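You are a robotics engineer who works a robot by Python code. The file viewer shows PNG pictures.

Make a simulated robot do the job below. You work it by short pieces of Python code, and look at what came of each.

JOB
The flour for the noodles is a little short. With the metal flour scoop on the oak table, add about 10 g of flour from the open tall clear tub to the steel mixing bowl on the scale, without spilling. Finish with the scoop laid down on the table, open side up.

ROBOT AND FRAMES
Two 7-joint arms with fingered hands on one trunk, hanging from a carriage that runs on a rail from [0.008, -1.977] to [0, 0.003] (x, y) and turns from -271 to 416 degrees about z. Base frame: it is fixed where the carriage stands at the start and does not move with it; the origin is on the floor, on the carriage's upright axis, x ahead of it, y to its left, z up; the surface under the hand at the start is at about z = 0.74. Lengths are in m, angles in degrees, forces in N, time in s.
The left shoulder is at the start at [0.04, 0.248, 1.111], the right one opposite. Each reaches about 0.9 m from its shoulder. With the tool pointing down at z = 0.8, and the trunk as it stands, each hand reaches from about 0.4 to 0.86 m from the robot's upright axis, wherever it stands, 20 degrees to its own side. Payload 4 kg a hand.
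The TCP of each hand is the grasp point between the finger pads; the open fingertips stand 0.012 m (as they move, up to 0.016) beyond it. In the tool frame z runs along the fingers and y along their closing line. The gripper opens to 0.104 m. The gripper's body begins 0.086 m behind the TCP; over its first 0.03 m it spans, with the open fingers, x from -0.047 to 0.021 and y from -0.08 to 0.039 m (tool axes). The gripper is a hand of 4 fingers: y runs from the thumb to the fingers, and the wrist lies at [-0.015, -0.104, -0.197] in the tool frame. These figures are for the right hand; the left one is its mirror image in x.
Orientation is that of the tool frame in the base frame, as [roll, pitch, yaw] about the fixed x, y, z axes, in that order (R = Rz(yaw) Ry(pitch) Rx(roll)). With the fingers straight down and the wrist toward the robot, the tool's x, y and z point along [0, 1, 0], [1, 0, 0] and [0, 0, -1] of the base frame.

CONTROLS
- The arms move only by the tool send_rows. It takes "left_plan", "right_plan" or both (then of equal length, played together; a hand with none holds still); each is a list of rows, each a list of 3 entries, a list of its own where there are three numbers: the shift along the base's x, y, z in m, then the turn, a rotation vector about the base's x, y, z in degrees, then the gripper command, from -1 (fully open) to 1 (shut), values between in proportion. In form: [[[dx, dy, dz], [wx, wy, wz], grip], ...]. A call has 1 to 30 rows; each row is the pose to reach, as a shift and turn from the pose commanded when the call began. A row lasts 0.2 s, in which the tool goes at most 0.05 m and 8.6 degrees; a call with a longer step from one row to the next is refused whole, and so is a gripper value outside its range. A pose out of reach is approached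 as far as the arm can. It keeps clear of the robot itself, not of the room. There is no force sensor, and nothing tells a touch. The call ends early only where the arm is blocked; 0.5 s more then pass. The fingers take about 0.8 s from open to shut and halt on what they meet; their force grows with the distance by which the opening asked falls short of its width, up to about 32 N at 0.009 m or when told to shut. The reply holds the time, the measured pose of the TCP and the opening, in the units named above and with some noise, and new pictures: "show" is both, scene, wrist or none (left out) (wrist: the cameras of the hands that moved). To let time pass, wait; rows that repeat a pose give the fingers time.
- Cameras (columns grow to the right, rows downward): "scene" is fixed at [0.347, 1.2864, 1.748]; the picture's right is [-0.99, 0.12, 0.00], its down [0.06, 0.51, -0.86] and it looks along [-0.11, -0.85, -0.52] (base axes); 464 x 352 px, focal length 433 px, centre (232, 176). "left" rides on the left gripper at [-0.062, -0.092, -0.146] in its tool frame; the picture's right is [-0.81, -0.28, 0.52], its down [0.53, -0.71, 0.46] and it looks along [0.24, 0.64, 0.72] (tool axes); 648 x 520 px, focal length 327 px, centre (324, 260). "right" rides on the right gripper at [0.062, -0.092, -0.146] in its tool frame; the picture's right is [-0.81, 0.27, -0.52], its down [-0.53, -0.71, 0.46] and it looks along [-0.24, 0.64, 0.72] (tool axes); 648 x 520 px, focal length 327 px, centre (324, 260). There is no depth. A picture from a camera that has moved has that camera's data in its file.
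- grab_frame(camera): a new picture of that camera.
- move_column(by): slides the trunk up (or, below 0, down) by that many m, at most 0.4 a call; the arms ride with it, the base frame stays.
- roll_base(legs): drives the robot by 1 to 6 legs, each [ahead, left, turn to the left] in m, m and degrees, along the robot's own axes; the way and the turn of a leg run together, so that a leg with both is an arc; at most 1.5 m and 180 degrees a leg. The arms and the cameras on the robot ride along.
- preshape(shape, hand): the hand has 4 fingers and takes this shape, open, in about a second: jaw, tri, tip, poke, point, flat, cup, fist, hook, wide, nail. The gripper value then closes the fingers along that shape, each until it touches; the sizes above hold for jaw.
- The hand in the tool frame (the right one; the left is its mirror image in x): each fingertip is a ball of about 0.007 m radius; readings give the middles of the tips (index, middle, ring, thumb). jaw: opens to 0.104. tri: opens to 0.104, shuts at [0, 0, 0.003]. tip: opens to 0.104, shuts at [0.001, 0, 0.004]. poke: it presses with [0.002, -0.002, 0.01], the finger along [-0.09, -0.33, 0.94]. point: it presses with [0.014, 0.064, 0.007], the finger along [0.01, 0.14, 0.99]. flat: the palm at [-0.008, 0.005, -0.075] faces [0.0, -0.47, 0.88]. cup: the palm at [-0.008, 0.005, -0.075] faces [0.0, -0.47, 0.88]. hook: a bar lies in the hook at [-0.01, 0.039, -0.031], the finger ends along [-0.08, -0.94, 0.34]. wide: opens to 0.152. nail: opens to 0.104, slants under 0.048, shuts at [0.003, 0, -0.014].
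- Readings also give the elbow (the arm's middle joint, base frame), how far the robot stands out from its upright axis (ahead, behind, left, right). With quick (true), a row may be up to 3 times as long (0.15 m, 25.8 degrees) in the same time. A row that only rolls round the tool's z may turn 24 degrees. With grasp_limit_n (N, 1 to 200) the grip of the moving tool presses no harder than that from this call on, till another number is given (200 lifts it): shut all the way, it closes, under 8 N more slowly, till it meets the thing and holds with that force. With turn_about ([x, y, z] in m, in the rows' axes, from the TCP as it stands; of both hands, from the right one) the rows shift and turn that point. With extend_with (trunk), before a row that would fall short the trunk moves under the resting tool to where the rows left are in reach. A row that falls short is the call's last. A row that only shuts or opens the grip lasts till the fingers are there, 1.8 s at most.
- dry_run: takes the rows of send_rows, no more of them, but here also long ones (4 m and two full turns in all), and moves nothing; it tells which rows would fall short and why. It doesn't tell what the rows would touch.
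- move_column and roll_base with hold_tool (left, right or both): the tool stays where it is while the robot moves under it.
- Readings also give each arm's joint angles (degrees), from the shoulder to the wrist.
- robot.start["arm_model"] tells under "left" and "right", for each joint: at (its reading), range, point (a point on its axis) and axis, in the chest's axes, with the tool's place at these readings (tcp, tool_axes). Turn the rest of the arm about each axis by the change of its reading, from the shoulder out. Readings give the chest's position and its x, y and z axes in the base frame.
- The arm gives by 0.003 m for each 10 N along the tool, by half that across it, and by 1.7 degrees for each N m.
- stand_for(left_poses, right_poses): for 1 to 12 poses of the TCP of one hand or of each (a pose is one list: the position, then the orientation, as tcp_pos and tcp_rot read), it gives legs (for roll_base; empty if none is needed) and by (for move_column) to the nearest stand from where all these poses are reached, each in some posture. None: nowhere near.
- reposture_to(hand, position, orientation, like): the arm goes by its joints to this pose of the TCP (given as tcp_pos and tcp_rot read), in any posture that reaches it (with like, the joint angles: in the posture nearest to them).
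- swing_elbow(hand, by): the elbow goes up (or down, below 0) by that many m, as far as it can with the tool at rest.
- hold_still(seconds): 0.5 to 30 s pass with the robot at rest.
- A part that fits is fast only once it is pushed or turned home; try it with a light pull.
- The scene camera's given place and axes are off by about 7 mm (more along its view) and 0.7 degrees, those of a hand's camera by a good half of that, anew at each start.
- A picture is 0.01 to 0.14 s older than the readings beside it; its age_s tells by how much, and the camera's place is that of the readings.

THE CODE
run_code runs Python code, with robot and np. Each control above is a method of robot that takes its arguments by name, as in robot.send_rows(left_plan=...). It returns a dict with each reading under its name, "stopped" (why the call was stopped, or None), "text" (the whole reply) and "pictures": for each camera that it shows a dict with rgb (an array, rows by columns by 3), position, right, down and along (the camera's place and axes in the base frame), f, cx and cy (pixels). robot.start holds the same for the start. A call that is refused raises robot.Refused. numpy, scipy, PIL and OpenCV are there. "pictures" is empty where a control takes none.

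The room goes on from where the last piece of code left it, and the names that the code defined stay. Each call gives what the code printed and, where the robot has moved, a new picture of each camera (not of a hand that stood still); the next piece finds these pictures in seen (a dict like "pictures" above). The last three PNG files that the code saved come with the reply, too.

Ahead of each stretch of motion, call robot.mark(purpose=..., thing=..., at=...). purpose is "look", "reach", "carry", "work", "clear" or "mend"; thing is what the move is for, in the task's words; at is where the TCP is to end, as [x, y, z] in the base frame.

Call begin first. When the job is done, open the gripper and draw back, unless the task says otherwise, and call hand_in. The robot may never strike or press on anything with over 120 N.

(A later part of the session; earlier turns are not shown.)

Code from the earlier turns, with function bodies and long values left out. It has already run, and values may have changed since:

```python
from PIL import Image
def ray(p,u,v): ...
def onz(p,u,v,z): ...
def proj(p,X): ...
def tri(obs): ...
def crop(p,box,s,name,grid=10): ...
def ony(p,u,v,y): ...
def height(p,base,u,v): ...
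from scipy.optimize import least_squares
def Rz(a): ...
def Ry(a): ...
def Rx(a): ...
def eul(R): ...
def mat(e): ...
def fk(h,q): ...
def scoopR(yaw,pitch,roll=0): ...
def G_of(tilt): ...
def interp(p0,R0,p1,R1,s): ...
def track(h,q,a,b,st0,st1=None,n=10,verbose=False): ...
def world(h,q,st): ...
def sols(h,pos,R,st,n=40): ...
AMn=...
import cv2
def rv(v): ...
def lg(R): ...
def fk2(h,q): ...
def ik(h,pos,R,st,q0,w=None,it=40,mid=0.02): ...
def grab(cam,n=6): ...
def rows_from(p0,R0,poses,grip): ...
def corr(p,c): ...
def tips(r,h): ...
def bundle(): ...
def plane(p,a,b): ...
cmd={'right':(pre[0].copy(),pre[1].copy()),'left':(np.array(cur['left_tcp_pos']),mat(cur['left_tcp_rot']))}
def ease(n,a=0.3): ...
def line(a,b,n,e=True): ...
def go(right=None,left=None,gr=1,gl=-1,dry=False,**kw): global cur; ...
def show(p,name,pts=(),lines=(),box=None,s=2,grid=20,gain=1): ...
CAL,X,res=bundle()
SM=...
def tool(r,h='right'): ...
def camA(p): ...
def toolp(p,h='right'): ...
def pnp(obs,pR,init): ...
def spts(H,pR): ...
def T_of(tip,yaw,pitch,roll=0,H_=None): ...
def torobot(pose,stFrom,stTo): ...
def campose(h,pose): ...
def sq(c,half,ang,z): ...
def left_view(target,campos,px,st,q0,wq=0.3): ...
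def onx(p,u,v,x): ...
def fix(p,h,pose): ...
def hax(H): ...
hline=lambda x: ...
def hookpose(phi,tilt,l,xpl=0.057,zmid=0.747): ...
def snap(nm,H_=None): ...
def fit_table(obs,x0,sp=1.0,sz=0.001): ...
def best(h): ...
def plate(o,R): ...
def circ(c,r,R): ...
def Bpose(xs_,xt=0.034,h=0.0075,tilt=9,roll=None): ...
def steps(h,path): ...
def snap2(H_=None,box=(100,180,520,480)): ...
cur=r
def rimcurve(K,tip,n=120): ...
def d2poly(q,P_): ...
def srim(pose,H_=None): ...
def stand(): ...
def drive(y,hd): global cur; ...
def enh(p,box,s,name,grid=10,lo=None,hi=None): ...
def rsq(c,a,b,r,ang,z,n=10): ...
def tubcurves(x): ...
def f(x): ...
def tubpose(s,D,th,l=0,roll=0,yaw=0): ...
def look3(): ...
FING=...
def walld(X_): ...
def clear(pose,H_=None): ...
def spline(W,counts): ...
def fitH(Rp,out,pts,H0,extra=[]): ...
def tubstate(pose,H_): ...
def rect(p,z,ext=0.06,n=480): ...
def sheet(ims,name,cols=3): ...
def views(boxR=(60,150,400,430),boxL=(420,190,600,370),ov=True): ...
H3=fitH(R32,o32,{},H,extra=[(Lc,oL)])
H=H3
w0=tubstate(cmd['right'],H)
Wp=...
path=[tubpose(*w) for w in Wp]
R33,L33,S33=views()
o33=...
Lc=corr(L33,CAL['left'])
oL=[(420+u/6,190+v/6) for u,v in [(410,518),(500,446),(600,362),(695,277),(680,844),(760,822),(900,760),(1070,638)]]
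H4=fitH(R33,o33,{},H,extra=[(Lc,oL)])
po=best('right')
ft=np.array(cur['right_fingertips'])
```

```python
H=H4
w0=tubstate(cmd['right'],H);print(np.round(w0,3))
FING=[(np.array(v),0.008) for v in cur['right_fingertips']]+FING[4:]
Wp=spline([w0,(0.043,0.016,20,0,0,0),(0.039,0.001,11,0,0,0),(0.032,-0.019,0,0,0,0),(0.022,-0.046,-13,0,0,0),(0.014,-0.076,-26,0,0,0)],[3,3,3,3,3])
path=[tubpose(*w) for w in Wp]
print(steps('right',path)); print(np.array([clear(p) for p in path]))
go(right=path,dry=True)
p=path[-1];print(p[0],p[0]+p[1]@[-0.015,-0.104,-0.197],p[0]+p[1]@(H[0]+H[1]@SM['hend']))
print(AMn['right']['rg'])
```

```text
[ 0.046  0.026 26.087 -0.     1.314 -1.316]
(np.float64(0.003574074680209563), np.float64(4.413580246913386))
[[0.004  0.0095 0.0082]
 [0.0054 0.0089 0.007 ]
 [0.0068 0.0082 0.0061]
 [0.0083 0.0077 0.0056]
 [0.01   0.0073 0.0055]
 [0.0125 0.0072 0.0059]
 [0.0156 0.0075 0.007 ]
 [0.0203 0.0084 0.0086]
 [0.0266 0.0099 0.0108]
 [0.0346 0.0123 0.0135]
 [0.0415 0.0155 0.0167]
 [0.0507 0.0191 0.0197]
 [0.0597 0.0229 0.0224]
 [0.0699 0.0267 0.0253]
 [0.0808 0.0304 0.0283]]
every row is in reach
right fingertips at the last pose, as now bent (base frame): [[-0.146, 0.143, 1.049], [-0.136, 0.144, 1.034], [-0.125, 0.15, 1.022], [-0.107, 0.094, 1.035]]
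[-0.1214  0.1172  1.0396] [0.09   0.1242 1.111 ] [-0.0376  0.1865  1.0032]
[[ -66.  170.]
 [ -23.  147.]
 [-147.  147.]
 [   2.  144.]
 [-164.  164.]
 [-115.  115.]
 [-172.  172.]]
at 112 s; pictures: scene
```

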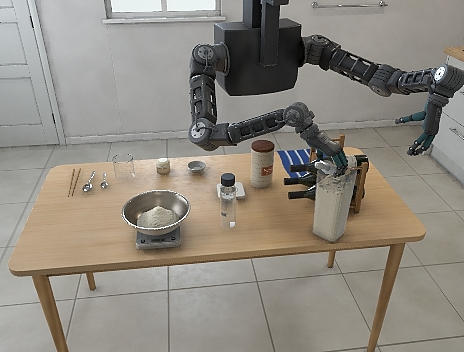

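```python
print(cur['right_elbow'],cur['right_joint angles'])
q=np.array(cur['right_joint angles']);st=stand()
for p in path[2::3]:
    q,e,er,pts=ik('right',p[0],p[1],st,q,mid=0.0);print(q.round(0),round(e,4),pts[3].round(3),pts[5].round(3))
```

```text
[0.252, -0.1449, 1.0622] [48.1, 16.4, -45.8, 94.9, 36.6, -70.7, 21.5]
[ 47.  17. -43.  93.  44. -67.  18.] 0.0 [ 0.26  -0.149  1.06 ] [-0.008  0.039  1.191]
[ 45.  18. -38.  90.  52. -64.  15.] 0.0 [ 0.266 -0.155  1.053] [0.018 0.061 1.179]
[ 42.  18. -34.  87.  62. -62.  12.] 0.0 [ 0.27  -0.162  1.046] [0.046 0.086 1.162]
[ 40.  17. -28.  81.  74. -61.   8.] 0.0 [ 0.267 -0.168  1.038] [0.074 0.11  1.137]
[ 39.  15. -24.  77.  83. -61.   6.] 0.0 [ 0.258 -0.176  1.03 ] [0.09  0.124 1.111]
at 112 s; pictures: none, as the robot has not moved
```

```python
robot.mark(purpose='work',thing='lift the scoop out of the tub and tilt the flour back into it',at=[float(v) for v in path[-1][0]])
go(right=path)
R34,L34,S34=views(boxL=(440,170,640,370))
print(cur['right_fingertips'],cur['right_elbow'])
```

```text
right [-0.1211, 0.1168, 1.0407] [161.9, -57.2, -129.2] err [ 0.0003 -0.0004  0.0011] [ 0.1  0.  -0.2] w 0.0483 [37.8, 14.1, -22.5, 77.5, 82.0, -61.2, 6.0]
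t 115.3 stopped None chest [0.0023, -0.4948, 1.2601]
[[0.0048, 0.0362, 0.0029], [-0.0106, 0.029, 0.0019], [-0.027, 0.0249, -0.0038], [0.0004, -0.0278, 0.0022]] [0.2557, -0.1767, 1.0255]
at 116 s; pictures: scene, right, a.png, b.png, c.png
```

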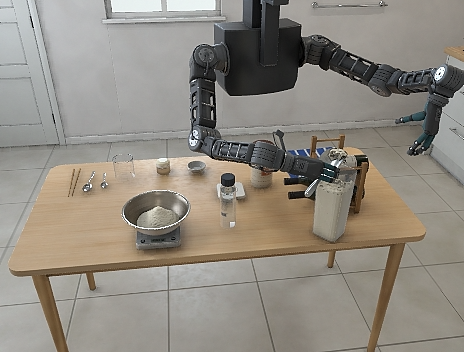

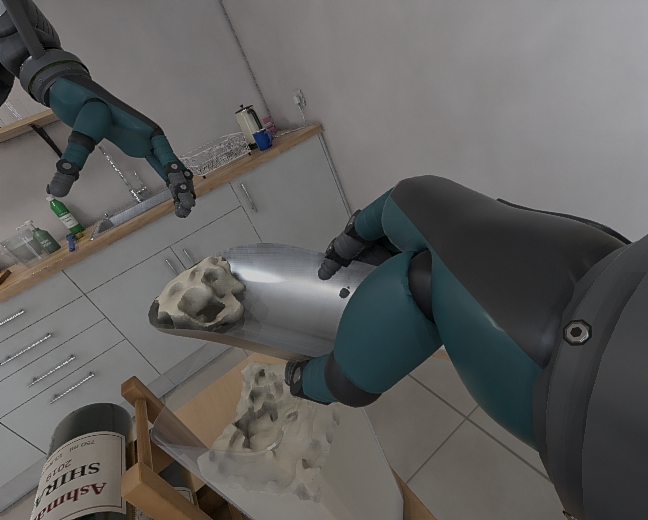

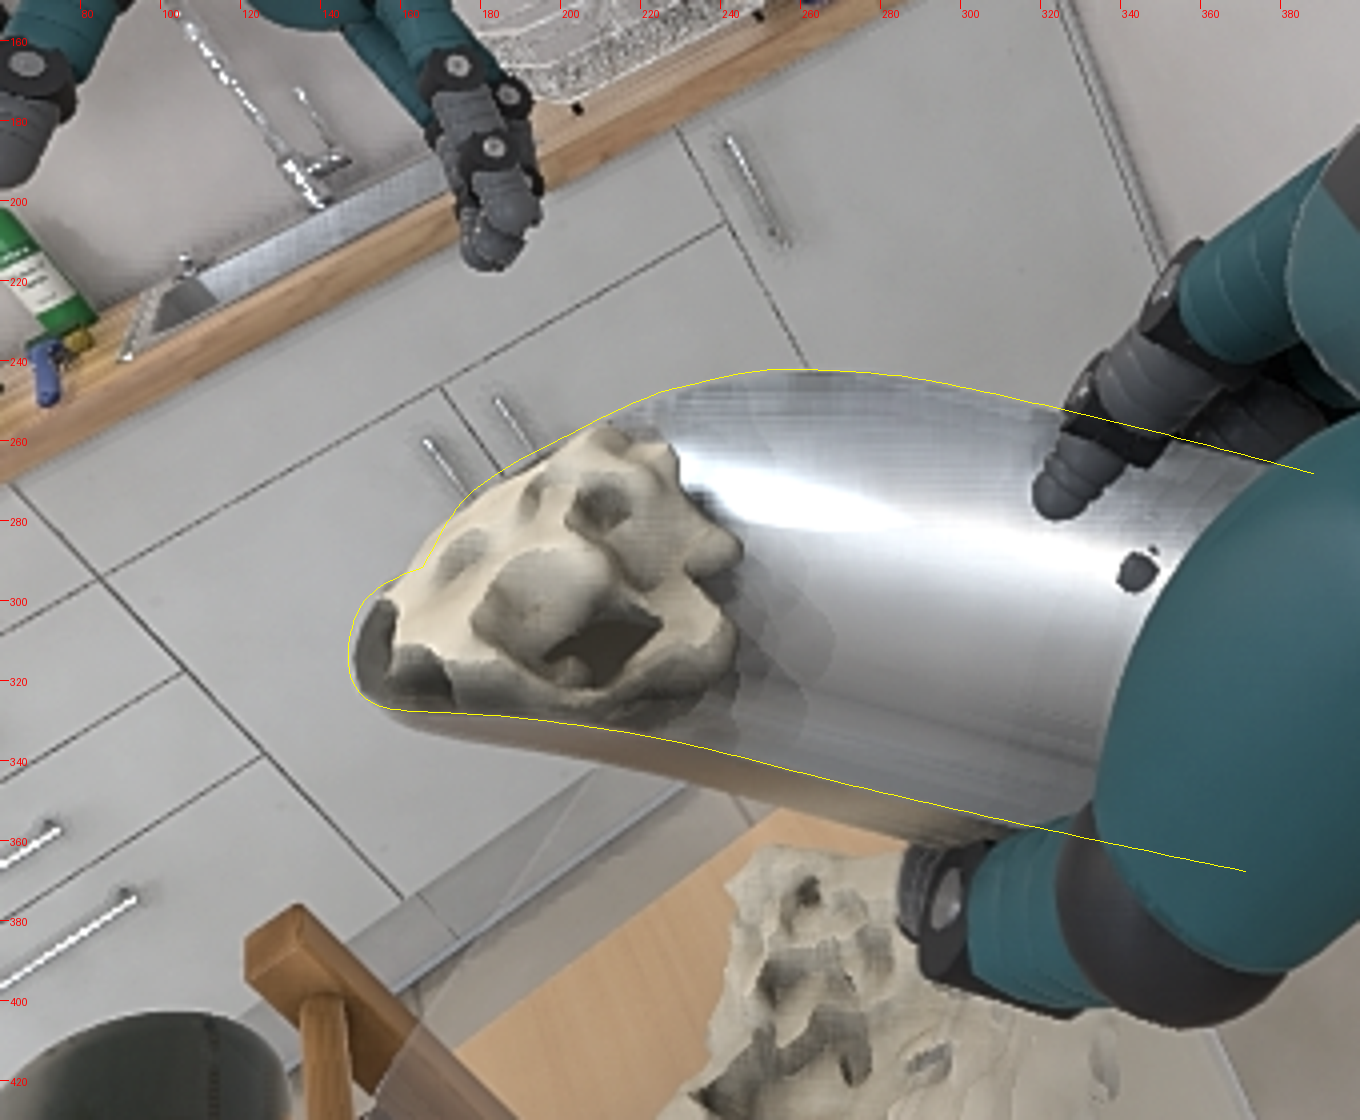

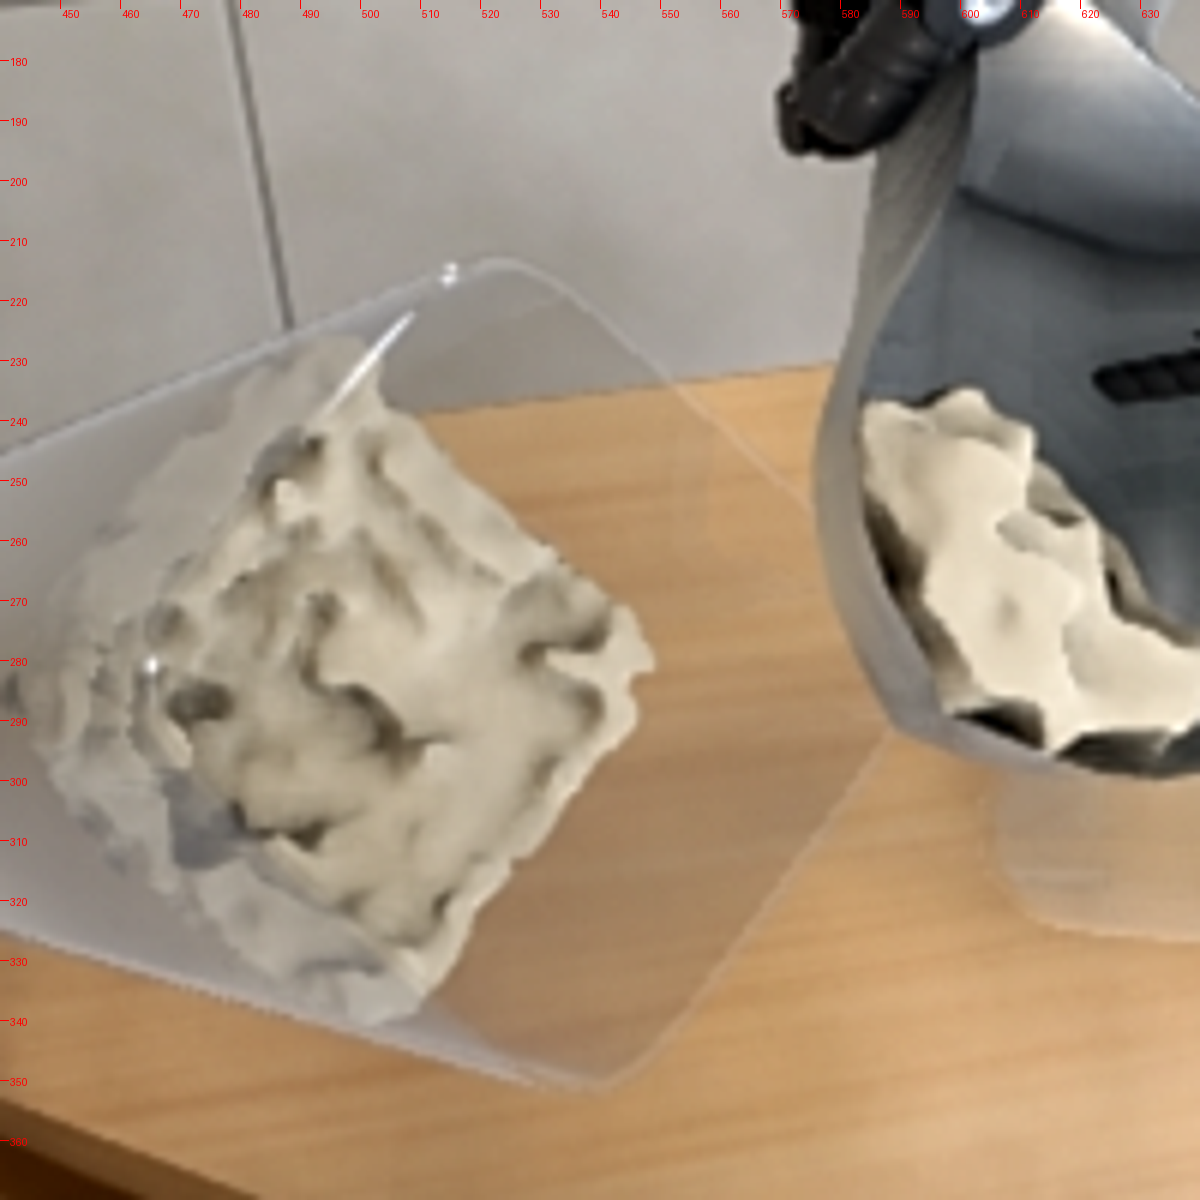

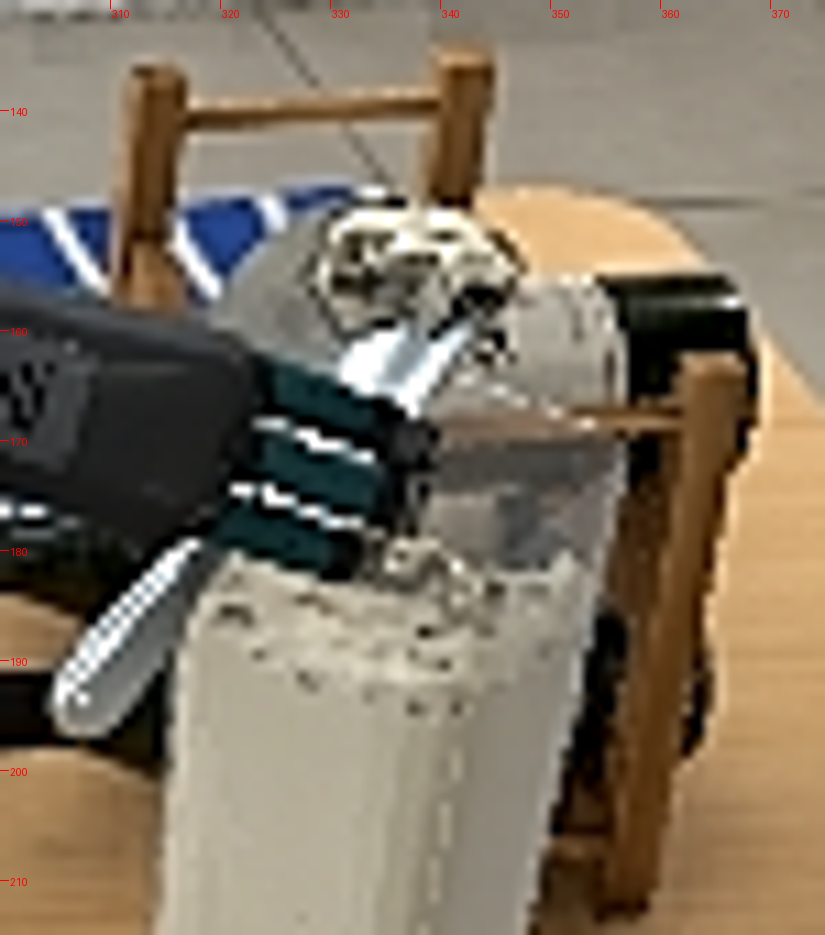

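```python
st0=stand();print(st0)
BOWL=np.array([0.4505,-0.023,0.84]);DISP=np.array([0.448,0.068,0.768])
for sC in [(-0.38,33,st0[2]),(-0.34,28,st0[2]),(-0.30,23,st0[2])]:
    pr=torobot(cmd['right'],st0,sC);pl=torobot(cmd['left'],st0,sC)
    tip=pr[0]+pr[1]@(H[0]+H[1]@SM['tip'])
    c=campose('left',pl)
    print(sC,'tip',tip.round(3),'scoop',eul(pr[1]@H[1]).round(0),'L',pl[0].round(3),'cam',c['position'].round(3),'disp px',proj(c,DISP).round(0))
    for cp in ([0.37,0.26,0.98],[0.33,0.25,0.98],[0.42,0.27,0.98]):
        q,pose=left_view(DISP,cp,(500,300),sC,np.array(cur['left_joint angles']))
```

```text
(-0.4951, 101.9, 1.2601)
(-0.38, 33, 1.2601) tip [ 0.448 -0.007  1.077] scoop [  0. -26. 152.] L [0.383 0.186 1.117] cam [0.39  0.208 1.296] disp px [[381. 281.]]
q [ 49.  28. -38.  38.  75. -83.  42.] tcp [0.348 0.185 0.818] [-120.   17.  175.] cam [0.37 0.26 0.98] px [[500. 300.]] elbow [0.02 0.1  1.09] wrist [0.29 0.31 1.  ] tips [array([0.37, 0.21, 0.77]), array([0.33, 0.16, 0.87])]
q [ 41.  33. -33.  49.  78. -73.  32.] tcp [0.343 0.192 0.81 ] [-128.   29.  167.] cam [0.331 0.251 0.98 ] px [[500. 300.]] elbow [-0.02  0.1   1.06] wrist [0.25 0.3  0.98] tips [array([0.37, 0.22, 0.77]), array([0.31, 0.16, 0.85])]
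q [ 61.  20. -44.  22.  69. -96.  61.] tcp [0.352 0.168 0.846] [-115.   -7. -172.] cam [0.417 0.268 0.981] px [[500. 300.]] elbow [0.09 0.08 1.13] wrist [0.34 0.3  1.02] tips [array([0.34, 0.19, 0.79]), array([0.36, 0.14, 0.9 ])]
(-0.34, 28, 1.2601) tip [ 0.479 -0.008  1.077] scoop [  0. -26. 147.] L [0.431 0.191 1.117] cam [0.44  0.211 1.296] disp px [[378. 303.]]
q [ 40.  35. -34.  51.  78. -77.  30.] tcp [0.367 0.202 0.809] [-128.   27.  159.] cam [0.371 0.261 0.98 ] px [[500. 300.]] elbow [0.01 0.14 1.07] wrist [0.3  0.33 0.98] tips [array([0.4 , 0.23, 0.77]), array([0.33, 0.18, 0.85])]
q [ 31.  39. -28.  61.  80. -68.  24.] tcp [0.361 0.205 0.808] [-138.   35.  152.] cam [0.332 0.251 0.98 ] px [[500. 299.]] elbow [-0.03  0.14  1.05] wrist [0.27 0.32 0.98] tips [array([0.4 , 0.23, 0.78]), array([0.32, 0.18, 0.84])]
q [ 51.  29. -41.  37.  74. -89.  42.] tcp [0.37  0.196 0.823] [-118.   10.  168.] cam [0.42 0.27 0.98] px [[500. 300.]] elbow [0.07 0.14 1.09] wrist [0.35 0.33 1.  ] tips [array([0.39, 0.22, 0.77]), array([0.35, 0.17, 0.88])]
(-0.3, 23, 1.2601) tip [ 0.506 -0.011  1.077] scoop [ -0. -26. 142.] L [0.475 0.191 1.117] cam [0.486 0.211 1.296] disp px [[376. 324.]]
q [ 31.  40. -29.  62.  81. -71.  23.] tcp [0.386 0.212 0.807] [-136.   33.  144.] cam [0.372 0.261 0.98 ] px [[500. 299.]] elbow [0.   0.19 1.05] wrist [0.32 0.34 0.98] tips [array([0.43, 0.23, 0.77]), array([0.34, 0.19, 0.84])]
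q [ 21.  43. -21.  71.  82. -63.  17.] tcp [0.377 0.214 0.809] [-148.   39.  137.] cam [0.332 0.251 0.98 ] px [[500. 299.]] elbow [-0.04  0.18  1.04] wrist [0.28 0.33 0.97] tips [array([0.43, 0.24, 0.78]), array([0.33, 0.19, 0.83])]
q [ 42.  36. -36.  49.  78. -83.  31.] tcp [0.39  0.21  0.813] [-124.   21.  153.] cam [0.421 0.27  0.98 ] px [[500. 300.]] elbow [0.06 0.18 1.07] wrist [0.36 0.34 0.99] tips [array([0.42, 0.23, 0.77]), array([0.36, 0.19, 0.86])]
at 116 s; pictures: none, as the robot has not moved
```

```python
sC=(-0.37,31.5,st0[2])
pr=torobot(cmd['right'],st0,sC)
robot.mark(purpose='carry',thing='the scoop of flour to the steel mixing bowl',at=[float(v) for v in pr[0]])
r=drive(sC[0],sC[1])
R35,L35,S35=look3()
show(corr(R35,CAL['right']),'a.png',lines=[srim(best('right'))],box=(60,150,400,430),s=3,gain=1.4)
show(corr(L35,CAL['left']),'b.png',pts=[DISP,BOWL],box=(280,160,648,480),s=3,gain=1.2)
print(cur['text'])
```

```text
None [0.0029, -0.3681, 31.0] 119.5 [0.5398, -0.0535, 1.0385] [0.4022, 0.1854, 1.1187]
time: 119.5
left_tcp_pos: [0.4022, 0.1854, 1.1187]
left_tcp_rot: [-140.1, 22.6, 135.2]
left_gripper_width: 0.1035
left_shape: jaw
left_fingertips: [[-0.0063, 0.0582, 0.0036], [0.0107, 0.0583, 0.0035], [0.0282, 0.0592, -0.0002], [0.0003, -0.0588, 0.0024]]
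left_joint angles: [72.4, 32.0, -39.3, 56.2, 74.6, -104.7, 30.4]
left_elbow: [0.0666, 0.1422, 1.1954]
right_tcp_pos: [0.5398, -0.0535, 1.0385]
right_tcp_rot: [161.8, -57.2, 159.8]
right_gripper_width: 0.0482
right_shape: jaw
right_fingertips: [[0.0057, 0.0362, 0.003], [-0.0106, 0.029, 0.0019], [-0.0268, 0.026, -0.0027], [-0.0001, -0.0281, 0.0026]]
right_joint angles: [37.8, 14.1, -22.5, 77.5, 82.0, -61.2, 6.0]
right_elbow: [0.3855, -0.5065, 1.0261]
trunk travel left (down, up): [-0.462, 0.301]
robot x, y, heading: [0.0029, -0.3681, 31.0]
stands out: [0.713, 0.094, 0.483, 0.388]
chest position: [0.0006, -0.3679, 1.2606]
chest axes: [[0.8571, 0.5152, -0.0004], [-0.5152, 0.8571, -0.0001], [0.0003, 0.0002, 1.0]]
at 119 s; pictures: scene, right, left, a.png, b.png
```

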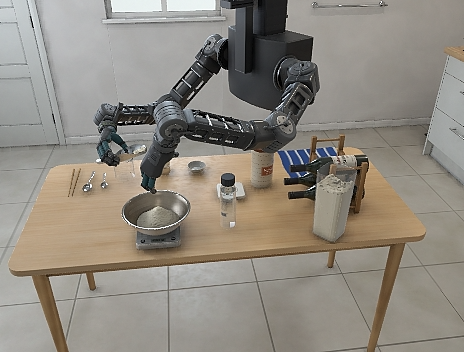

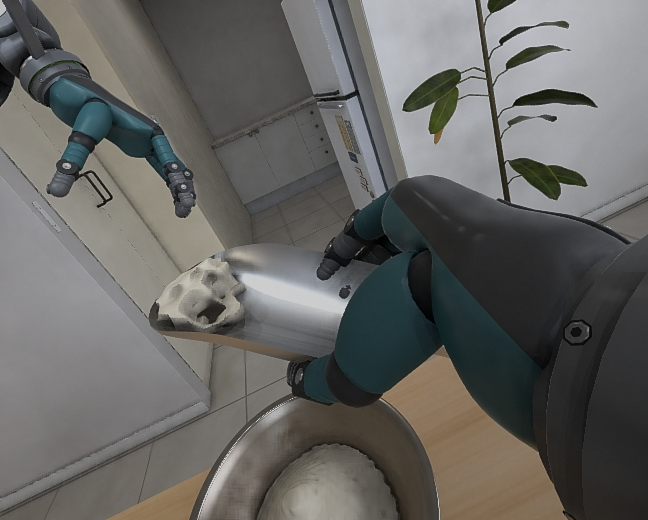

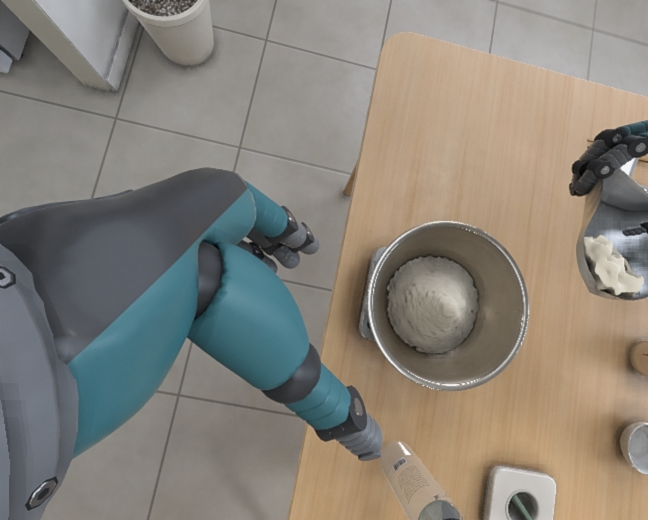

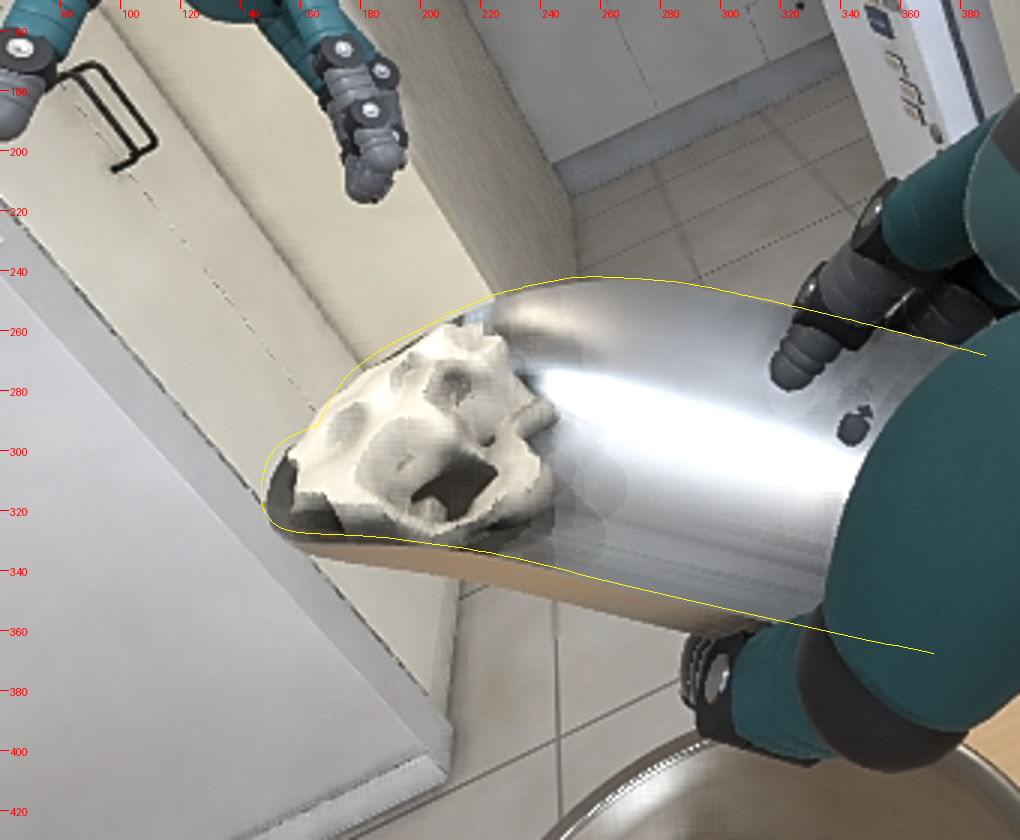

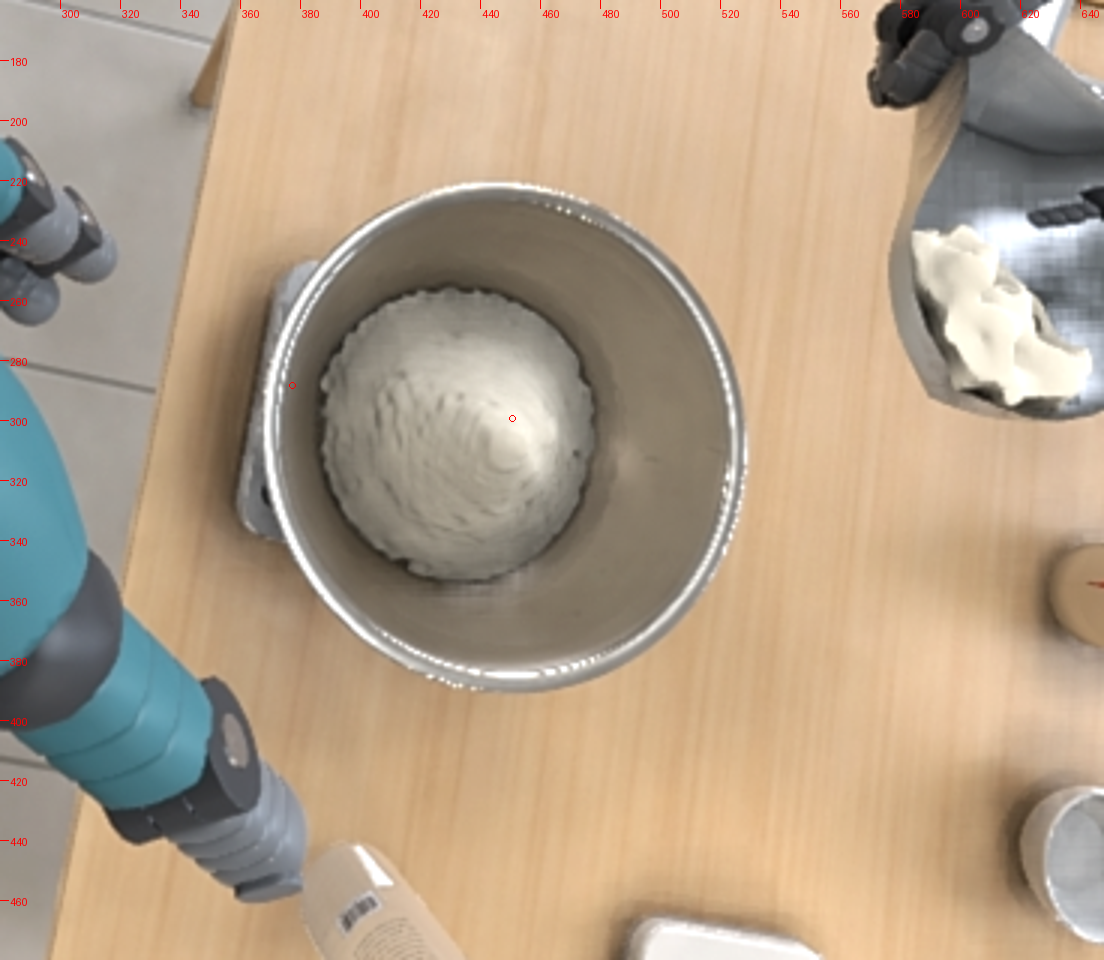

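```python
Lc=corr(L35,CAL['left']);Sc=corr(S35,CAL['scene'])
rimpx=[(280+u/3,160+v/3) for u,v in [(490,184),(744,460),(520,688),(267,430),(340,245),(670,255),(680,615),(340,610)]]
P=np.array([onz(Lc,u,v,0.84) for u,v in rimpx])
f=lambda x:np.hypot(P[:,0]-x[0],P[:,1]-x[1])-x[2]
rr=least_squares(f,[0.45,-0.02,0.12]);print(rr.x,rr.fun.round(4))
print(tri([(Lc,450,311),(Sc,157.5,206.5)]))
sC=stand();print(sC)
for cp,px in (([0.39,0.28,0.96],(440,290)),([0.39,0.29,0.97],(420,290)),([0.36,0.28,0.97],(440,290)),([0.40,0.27,0.95],(470,290))):
    q,pose=left_view(DISP,cp,px,sC,np.array(cur['left_joint angles']))
    c=campose('left',pose);print('   bowl px',proj(c,[BOWL+[0,0,0.03],BOWL+[0.1,-0.06,0.08]]).round(0))
crop(S35,(110,170,210,260),10,'a.png')
```

```text
[ 0.4457 -0.0233  0.1211] [-0.0008 -0.0006  0.0003 -0.0002  0.0005  0.0009 -0.     -0.0001]
(array([ 0.4385, -0.0181,  0.8518]), [array([ 0.4, -3.7]), array([ 1.5, -0.1])])
(-0.3681, 31.0, 1.2606)
q [ 51.  25. -35.  29.  80. -89.  48.] tcp [0.367 0.163 0.825] [-105.   11. -174.] cam [0.39  0.279 0.961] px [[440. 290.]] elbow [0.06 0.1  1.09] wrist [0.31 0.32 0.97] tips [array([0.38, 0.18, 0.77]), array([0.36, 0.15, 0.88])]
   bowl px [[563. 444.]
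 [761. 466.]]
q [ 51.  25. -33.  28.  81. -89.  49.] tcp [0.374 0.168 0.838] [-103.   12. -171.] cam [0.389 0.289 0.971] px [[420. 290.]] elbow [0.06 0.1  1.09] wrist [0.3  0.33 0.98] tips [array([0.38, 0.18, 0.78]), array([0.36, 0.15, 0.9 ])]
   bowl px [[527. 432.]
 [697. 451.]]
q [ 45.  29. -31.  36.  83. -84.  38.] tcp [0.36  0.175 0.823] [-109.   24. -179.] cam [0.36 0.28 0.97] px [[440. 290.]] elbow [0.03 0.1  1.07] wrist [0.28 0.33 0.97] tips [array([0.38, 0.19, 0.77]), array([0.34, 0.16, 0.88])]
   bowl px [[592. 413.]
 [769. 393.]]
q [ 52.  24. -38.  27.  77. -90.  51.] tcp [0.36  0.157 0.815] [-108.    5. -175.] cam [0.399 0.269 0.951] px [[470. 290.]] elbow [0.07 0.09 1.09] wrist [0.32 0.31 0.97] tips [array([0.36, 0.18, 0.76]), array([0.36, 0.14, 0.87])]
   bowl px [[602. 470.]
 [858. 524.]]
at 119 s; pictures: a.png
```

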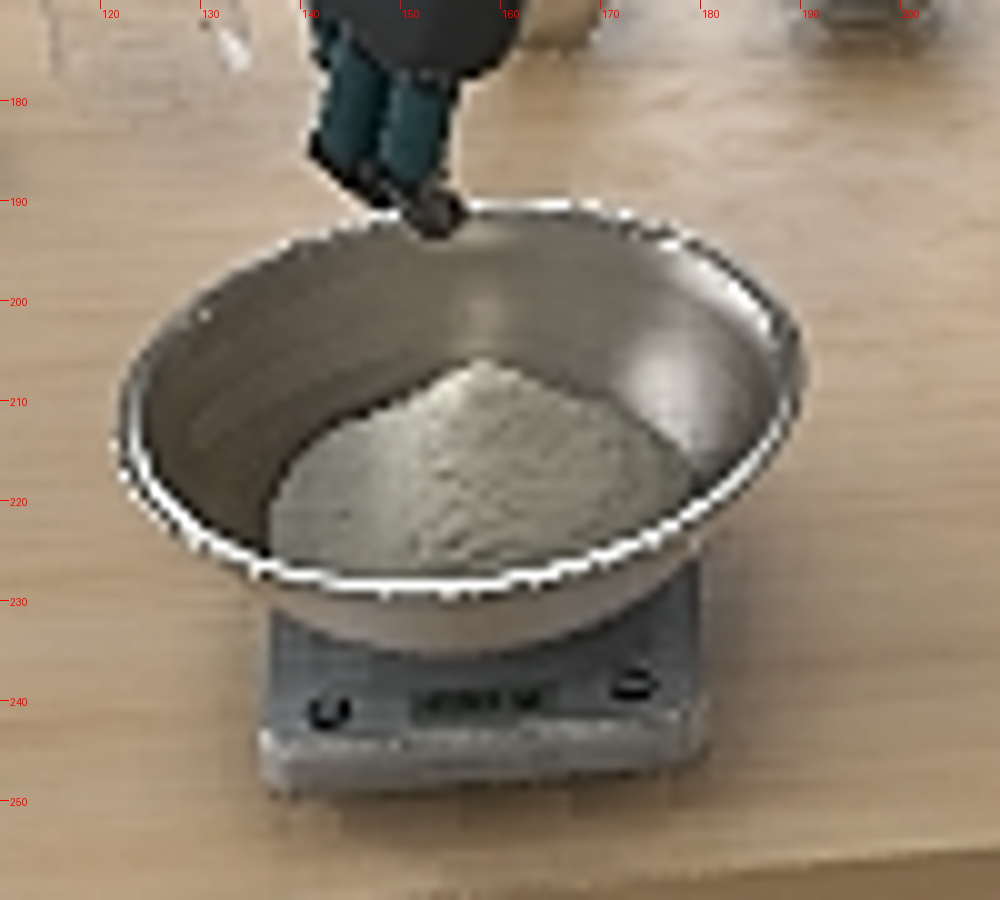

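```python
BOWL=np.array([0.447,-0.023,0.84])
qL,poseL=left_view(DISP,[0.395,0.265,0.985],(420,280),sC,np.array(cur['left_joint angles']))
def sstate(pose,H_=None):
    H_=H if H_ is None else H_
    e=eul(pose[1]@H_[1]);return np.r_[pose[0]+pose[1]@(H_[0]+H_[1]@SM['tip']),e[2],e[1],e[0]]
def spose(w): return T_of(w[:3],w[3],w[4],w[5])
a=sstate(cmd['right']);print(a.round(3))
b=np.array([0.457,-0.029,0.905,150,-5,0])
n=12
ss=[(1-np.cos(np.pi*(i+1)/n))/2 for i in range(n)]
pathR=[spose(a+(b-a)*s) for s in ss]
pathL=[interp(*cmd['left'],*poseL,s) for s in ss]
print(steps('right',pathR),steps('left',pathL))
go(right=pathR,left=pathL,dry=True)
q=np.array(cur['right_joint angles'])
for p in pathR[2::3]:
    q,e,er,pts=ik('right',p[0],p[1],sC,q,mid=0.0);print(q.round(0),round(e,4),pts[3].round(3),pts[5].round(3),(p[0]+p[1]@(H[0]+H[1]@SM['hend'])).round(3))
for p in pathL[2::3]: print([(p[0]+p[1]@v).round(3) for v in ([0.028,0.06,0],[0,-0.06,0])])
```

```text
q [ 50.  26. -35.  34.  80. -87.  42.] tcp [0.377 0.161 0.839] [-109.   18.  178.] cam [0.395 0.265 0.986] px [[420. 280.]] elbow [0.05 0.1  1.09] wrist [0.31 0.31 0.99] tips [array([0.39, 0.18, 0.79]), array([0.36, 0.14, 0.89])]
[  0.462  -0.011   1.076 149.66  -25.967  -0.152]
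(np.float64(0.017981888686802245), np.float64(2.7138424302348825)) (np.float64(0.03647073601343511), np.float64(5.590456457844529))
every row is in reach
left fingertips at the last pose, as now bent (base frame): [[0.402, 0.177, 0.788], [0.386, 0.176, 0.781], [0.37, 0.181, 0.776], [0.36, 0.14, 0.891]]
right fingertips at the last pose, as now bent (base frame): [[0.555, -0.041, 0.91], [0.564, -0.053, 0.9], [0.576, -0.063, 0.893], [0.527, -0.098, 0.895]]
[ 37.  15. -23.  77.  81. -60.   3.] 0.0 [ 0.381 -0.51   1.024] [ 0.612 -0.253  1.098] [ 0.635 -0.115  0.988]
[ 35.  16. -26.  76.  77. -58.  -2.] 0.0 [ 0.375 -0.519  1.017] [ 0.603 -0.255  1.07 ] [ 0.639 -0.124  0.954]
[ 33.  16. -28.  76.  73. -55.  -6.] 0.0 [ 0.368 -0.527  1.011] [ 0.591 -0.255  1.04 ] [ 0.64  -0.132  0.92 ]
[ 32.  17. -29.  76.  71. -54.  -7.] 0.0 [ 0.365 -0.529  1.008] [ 0.585 -0.254  1.027] [ 0.639 -0.134  0.906]
[array([0.418, 0.221, 1.028]), array([0.359, 0.159, 1.116])]
[array([0.397, 0.206, 0.922]), array([0.358, 0.15 , 1.025])]
[array([0.376, 0.189, 0.819]), array([0.358, 0.143, 0.932])]
[array([0.368, 0.18 , 0.777]), array([0.358, 0.141, 0.893])]
at 119 s; pictures: scene
```

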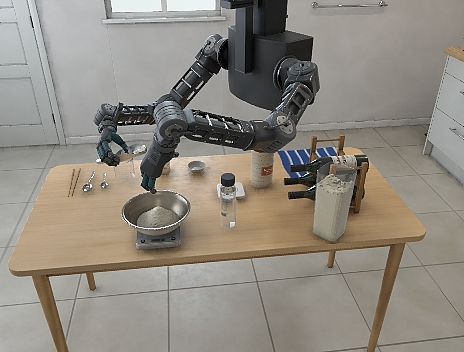

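```python
robot.mark(purpose='carry',thing='the scoop of flour over the steel mixing bowl, left camera to the scale display',at=[float(v) for v in pathR[-1][0]])
go(right=pathR,left=pathL)
R36,L36,S36=look3()
def disp(Lp,name='b.png',w=0.04,h=0.018,n=12):
    Lc=corr(Lp,CAL['left'])
    xs,ys=np.meshgrid(np.linspace(w,-w,960),np.linspace(-h,h,int(960*h/w)))
    X_=np.stack([xs,ys,0*xs],-1).reshape(-1,3)+DISP
    uv=(proj(Lc,X_)-0.5).reshape(*xs.shape,2).astype(np.float32)
    a=cv2.remap(Lp['rgb'],uv[...,0],uv[...,1],cv2.INTER_CUBIC).astype(float);lo,hi=np.percentile(a,[0.5,99])
    Image.fromarray(np.clip((a-lo)/(hi-lo)*255,0,255).astype(np.uint8)).save(name)
disp(L36)
show(corr(R36,CAL['right']),'a.png',lines=[srim(best('right'))],box=(60,150,400,430),s=3,gain=1.4)
```

```text
right [0.5422, -0.0758, 0.9033] [166.6, -36.5, 156.5] err [ 0.0008 -0.0011  0.002 ] [-0.1  0.1 -0.1] w 0.0483 [31.9, 16.7, -29.1, 76.2, 70.3, -53.9, -6.6]
left [0.3797, 0.1602, 0.8398] [-109.4, 18.4, 178.2] err [ 0.0032 -0.0003  0.0006] [ 0.2 -0.  -0.2] w 0.1035 [49.5, 25.6, -32.4, 34.5, 77.9, -87.9, 42.3]
t 122.3 stopped None chest [0.0008, -0.3677, 1.2606]
at 122 s; pictures: scene, right, left, b.png, a.png
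```

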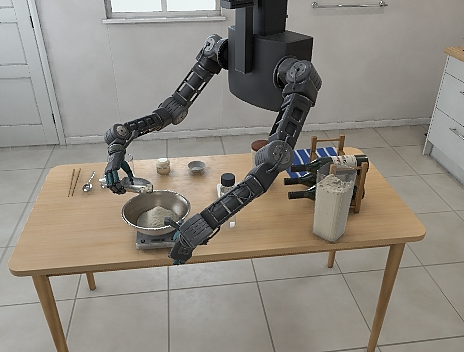

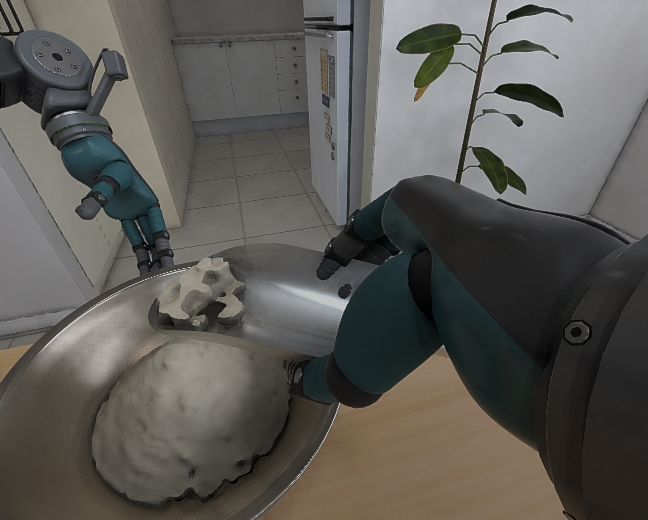

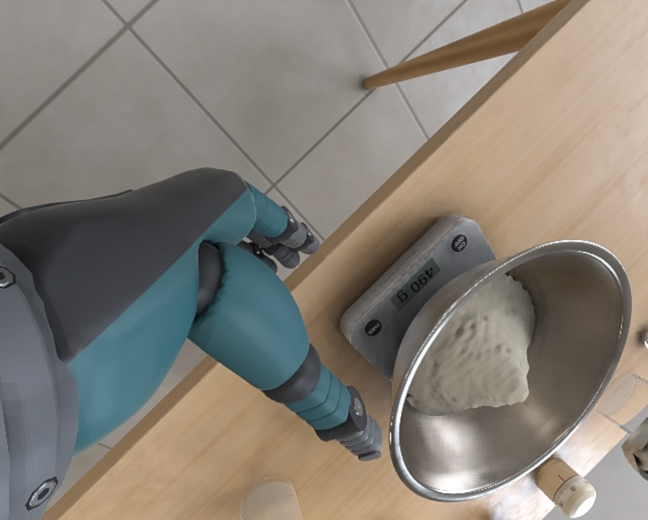

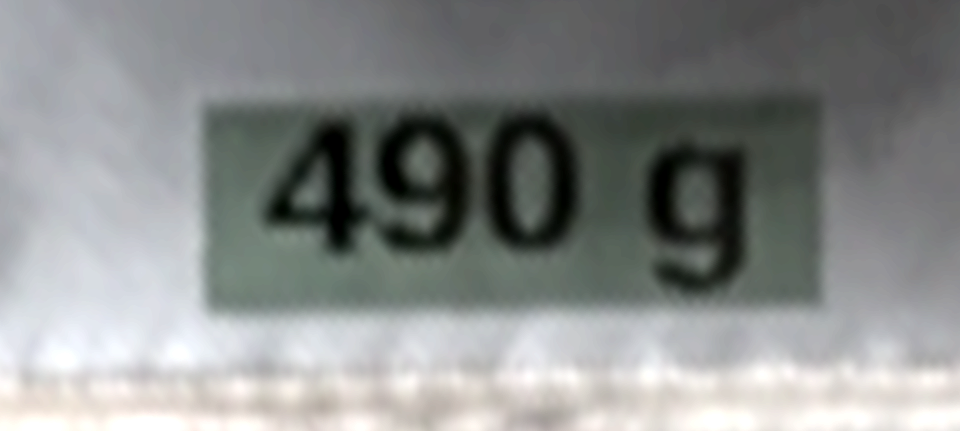

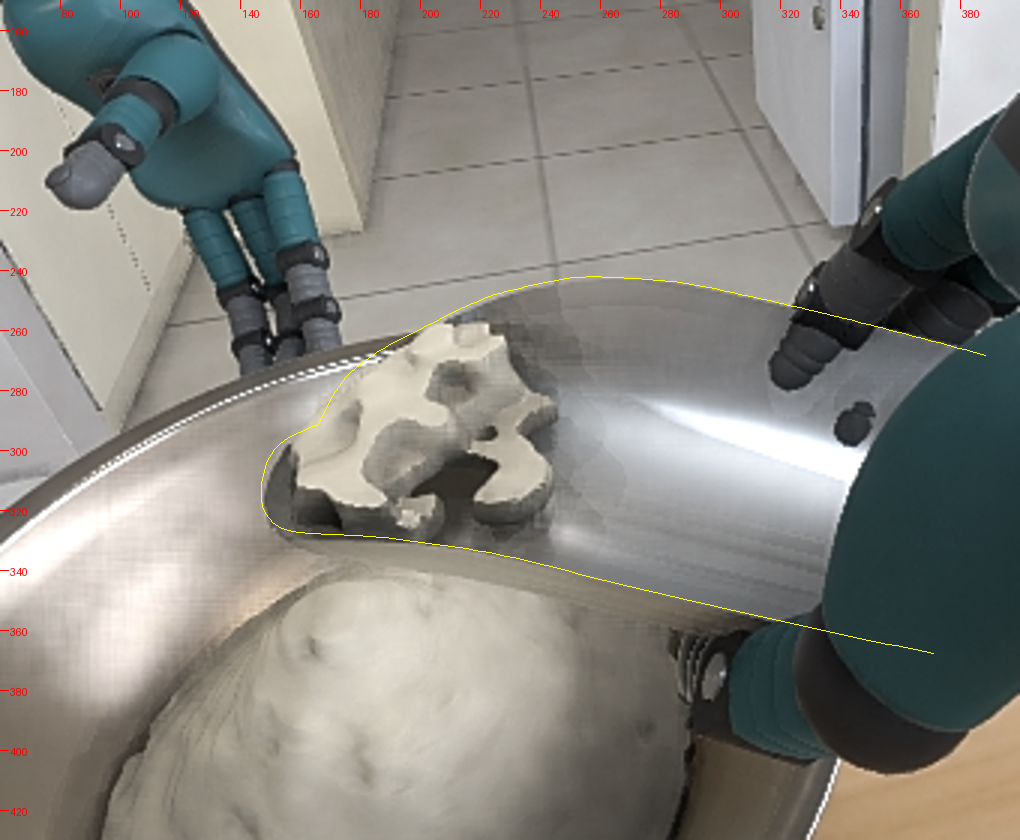

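```python
def dpatch(Lp,w=0.03,h=0.011):
    Lc=corr(Lp,CAL['left'])
    xs,ys=np.meshgrid(np.linspace(w,-w,180),np.linspace(-h,h,66))
    X_=np.stack([xs,ys,0*xs],-1).reshape(-1,3)+DISP+[-0.0027,-0.001,0]
    uv=(proj(Lc,X_)-0.5).reshape(*xs.shape,2).astype(np.float32)
    a=cv2.remap(Lp['rgb'],uv[...,0],uv[...,1],cv2.INTER_CUBIC).astype(np.float32).mean(2);return a
def gl(n=3): return fix(grab('left',n),'left',tool(cur,'left'))
ref=dpatch(L36)
def same(Lp,ref):
    return float(cv2.matchTemplate(dpatch(Lp),ref[10:56,20:112],cv2.TM_CCOEFF_NORMED).max())
print(same(gl(),ref))
a=sstate(cmd['right'])
def pourw(th):
    s=np.clip((th+5)/35,0,1);return np.array([0.457,-0.029,0.905-0.030*s,150,th,0])
path=[spose(pourw(t)) for t in (-2,3,9,15,20,23,25)]
go(right=[spose(pourw(t)) for t in (0,10,20,30,40,50,60,70)],dry=True)
robot.mark(purpose='work',thing='pour the flour from the scoop into the steel mixing bowl',at=[float(v) for v in spose(pourw(40))[0]])
go(right=path);th=25
while True:
    Lp=gl();m=same(Lp,ref);print(th,round(m,3))
    if m<0.96 or th>=45: break
    go(right=[spose(pourw(th+d)) for d in (1.5,3,4)]);th+=4
R37,L37,S37=look3();disp(L37)
show(corr(R37,CAL['right']),'a.png',lines=[srim(best('right'))],box=(20,150,400,470),s=3,gain=1.4)
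```

```text
0.9994544386863708
every row is in reach
right fingertips at the last pose, as now bent (base frame): [[0.493, -0.006, 0.964], [0.502, -0.018, 0.975], [0.51, -0.026, 0.988], [0.475, -0.068, 0.964]]
right [0.5323, -0.0703, 0.9254] [169.7, -6.5, 155.7] err [ 0.0004 -0.0011  0.0014] [ 0.1 -0.2  0.3] w 0.0483 [35.9, 19.0, -40.7, 91.3, 37.5, -59.2, 8.9]
t 124.0 stopped None chest [0.0009, -0.3676, 1.2606]
25 0.991
right [0.5292, -0.0677, 0.9273] [170.2, -2.9, 155.6] err [ 0.0002 -0.0001  0.0009] [0.1 0.2 0.2] w 0.0483 [36.5, 18.5, -42.3, 92.5, 33.1, -60.9, 10.4]
t 125.2 stopped None chest [0.0007, -0.3676, 1.2606]
29 0.983
right [0.5274, -0.0652, 0.932] [170.6, 1.5, 155.3] err [0.0016 0.0005 0.0009] [-0.1 -0.1 -0.1] w 0.0483 [37.3, 17.9, -44.2, 93.8, 28.5, -63.0, 11.7]
t 126.3 stopped None chest [0.0008, -0.3677, 1.2606]
33 0.987
right [0.5227, -0.0648, 0.9373] [171.0, 5.4, 155.5] err [ 0.0005 -0.0011  0.0009] [-0.  -0.1  0.1] w 0.0483 [38.1, 17.3, -45.9, 95.1, 24.5, -65.4, 12.8]
t 127.4 stopped None chest [0.0008, -0.3677, 1.2606]
37 0.983
right [0.5173, -0.0605, 0.9423] [171.3, 9.4, 155.3] err [-0.0011  0.0009  0.0009] [ 0.  -0.1 -0.2] w 0.0483 [38.9, 16.5, -47.8, 96.0, 20.5, -67.4, 13.6]
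t 128.4 stopped None chest [0.0008, -0.3676, 1.2606]
41 0.98
right [0.5149, -0.0595, 0.948] [172.0, 13.1, 155.4] err [ 0.0007 -0.0005  0.0019] [-0.1  0.3 -0.2] w 0.0483 [40.0, 15.6, -49.6, 96.6, 17.2, -70.1, 13.9]
t 129.4 stopped None chest [0.0009, -0.3677, 1.2606]
45 0.988
at 129 s; pictures: scene, right, b.png, a.png
```

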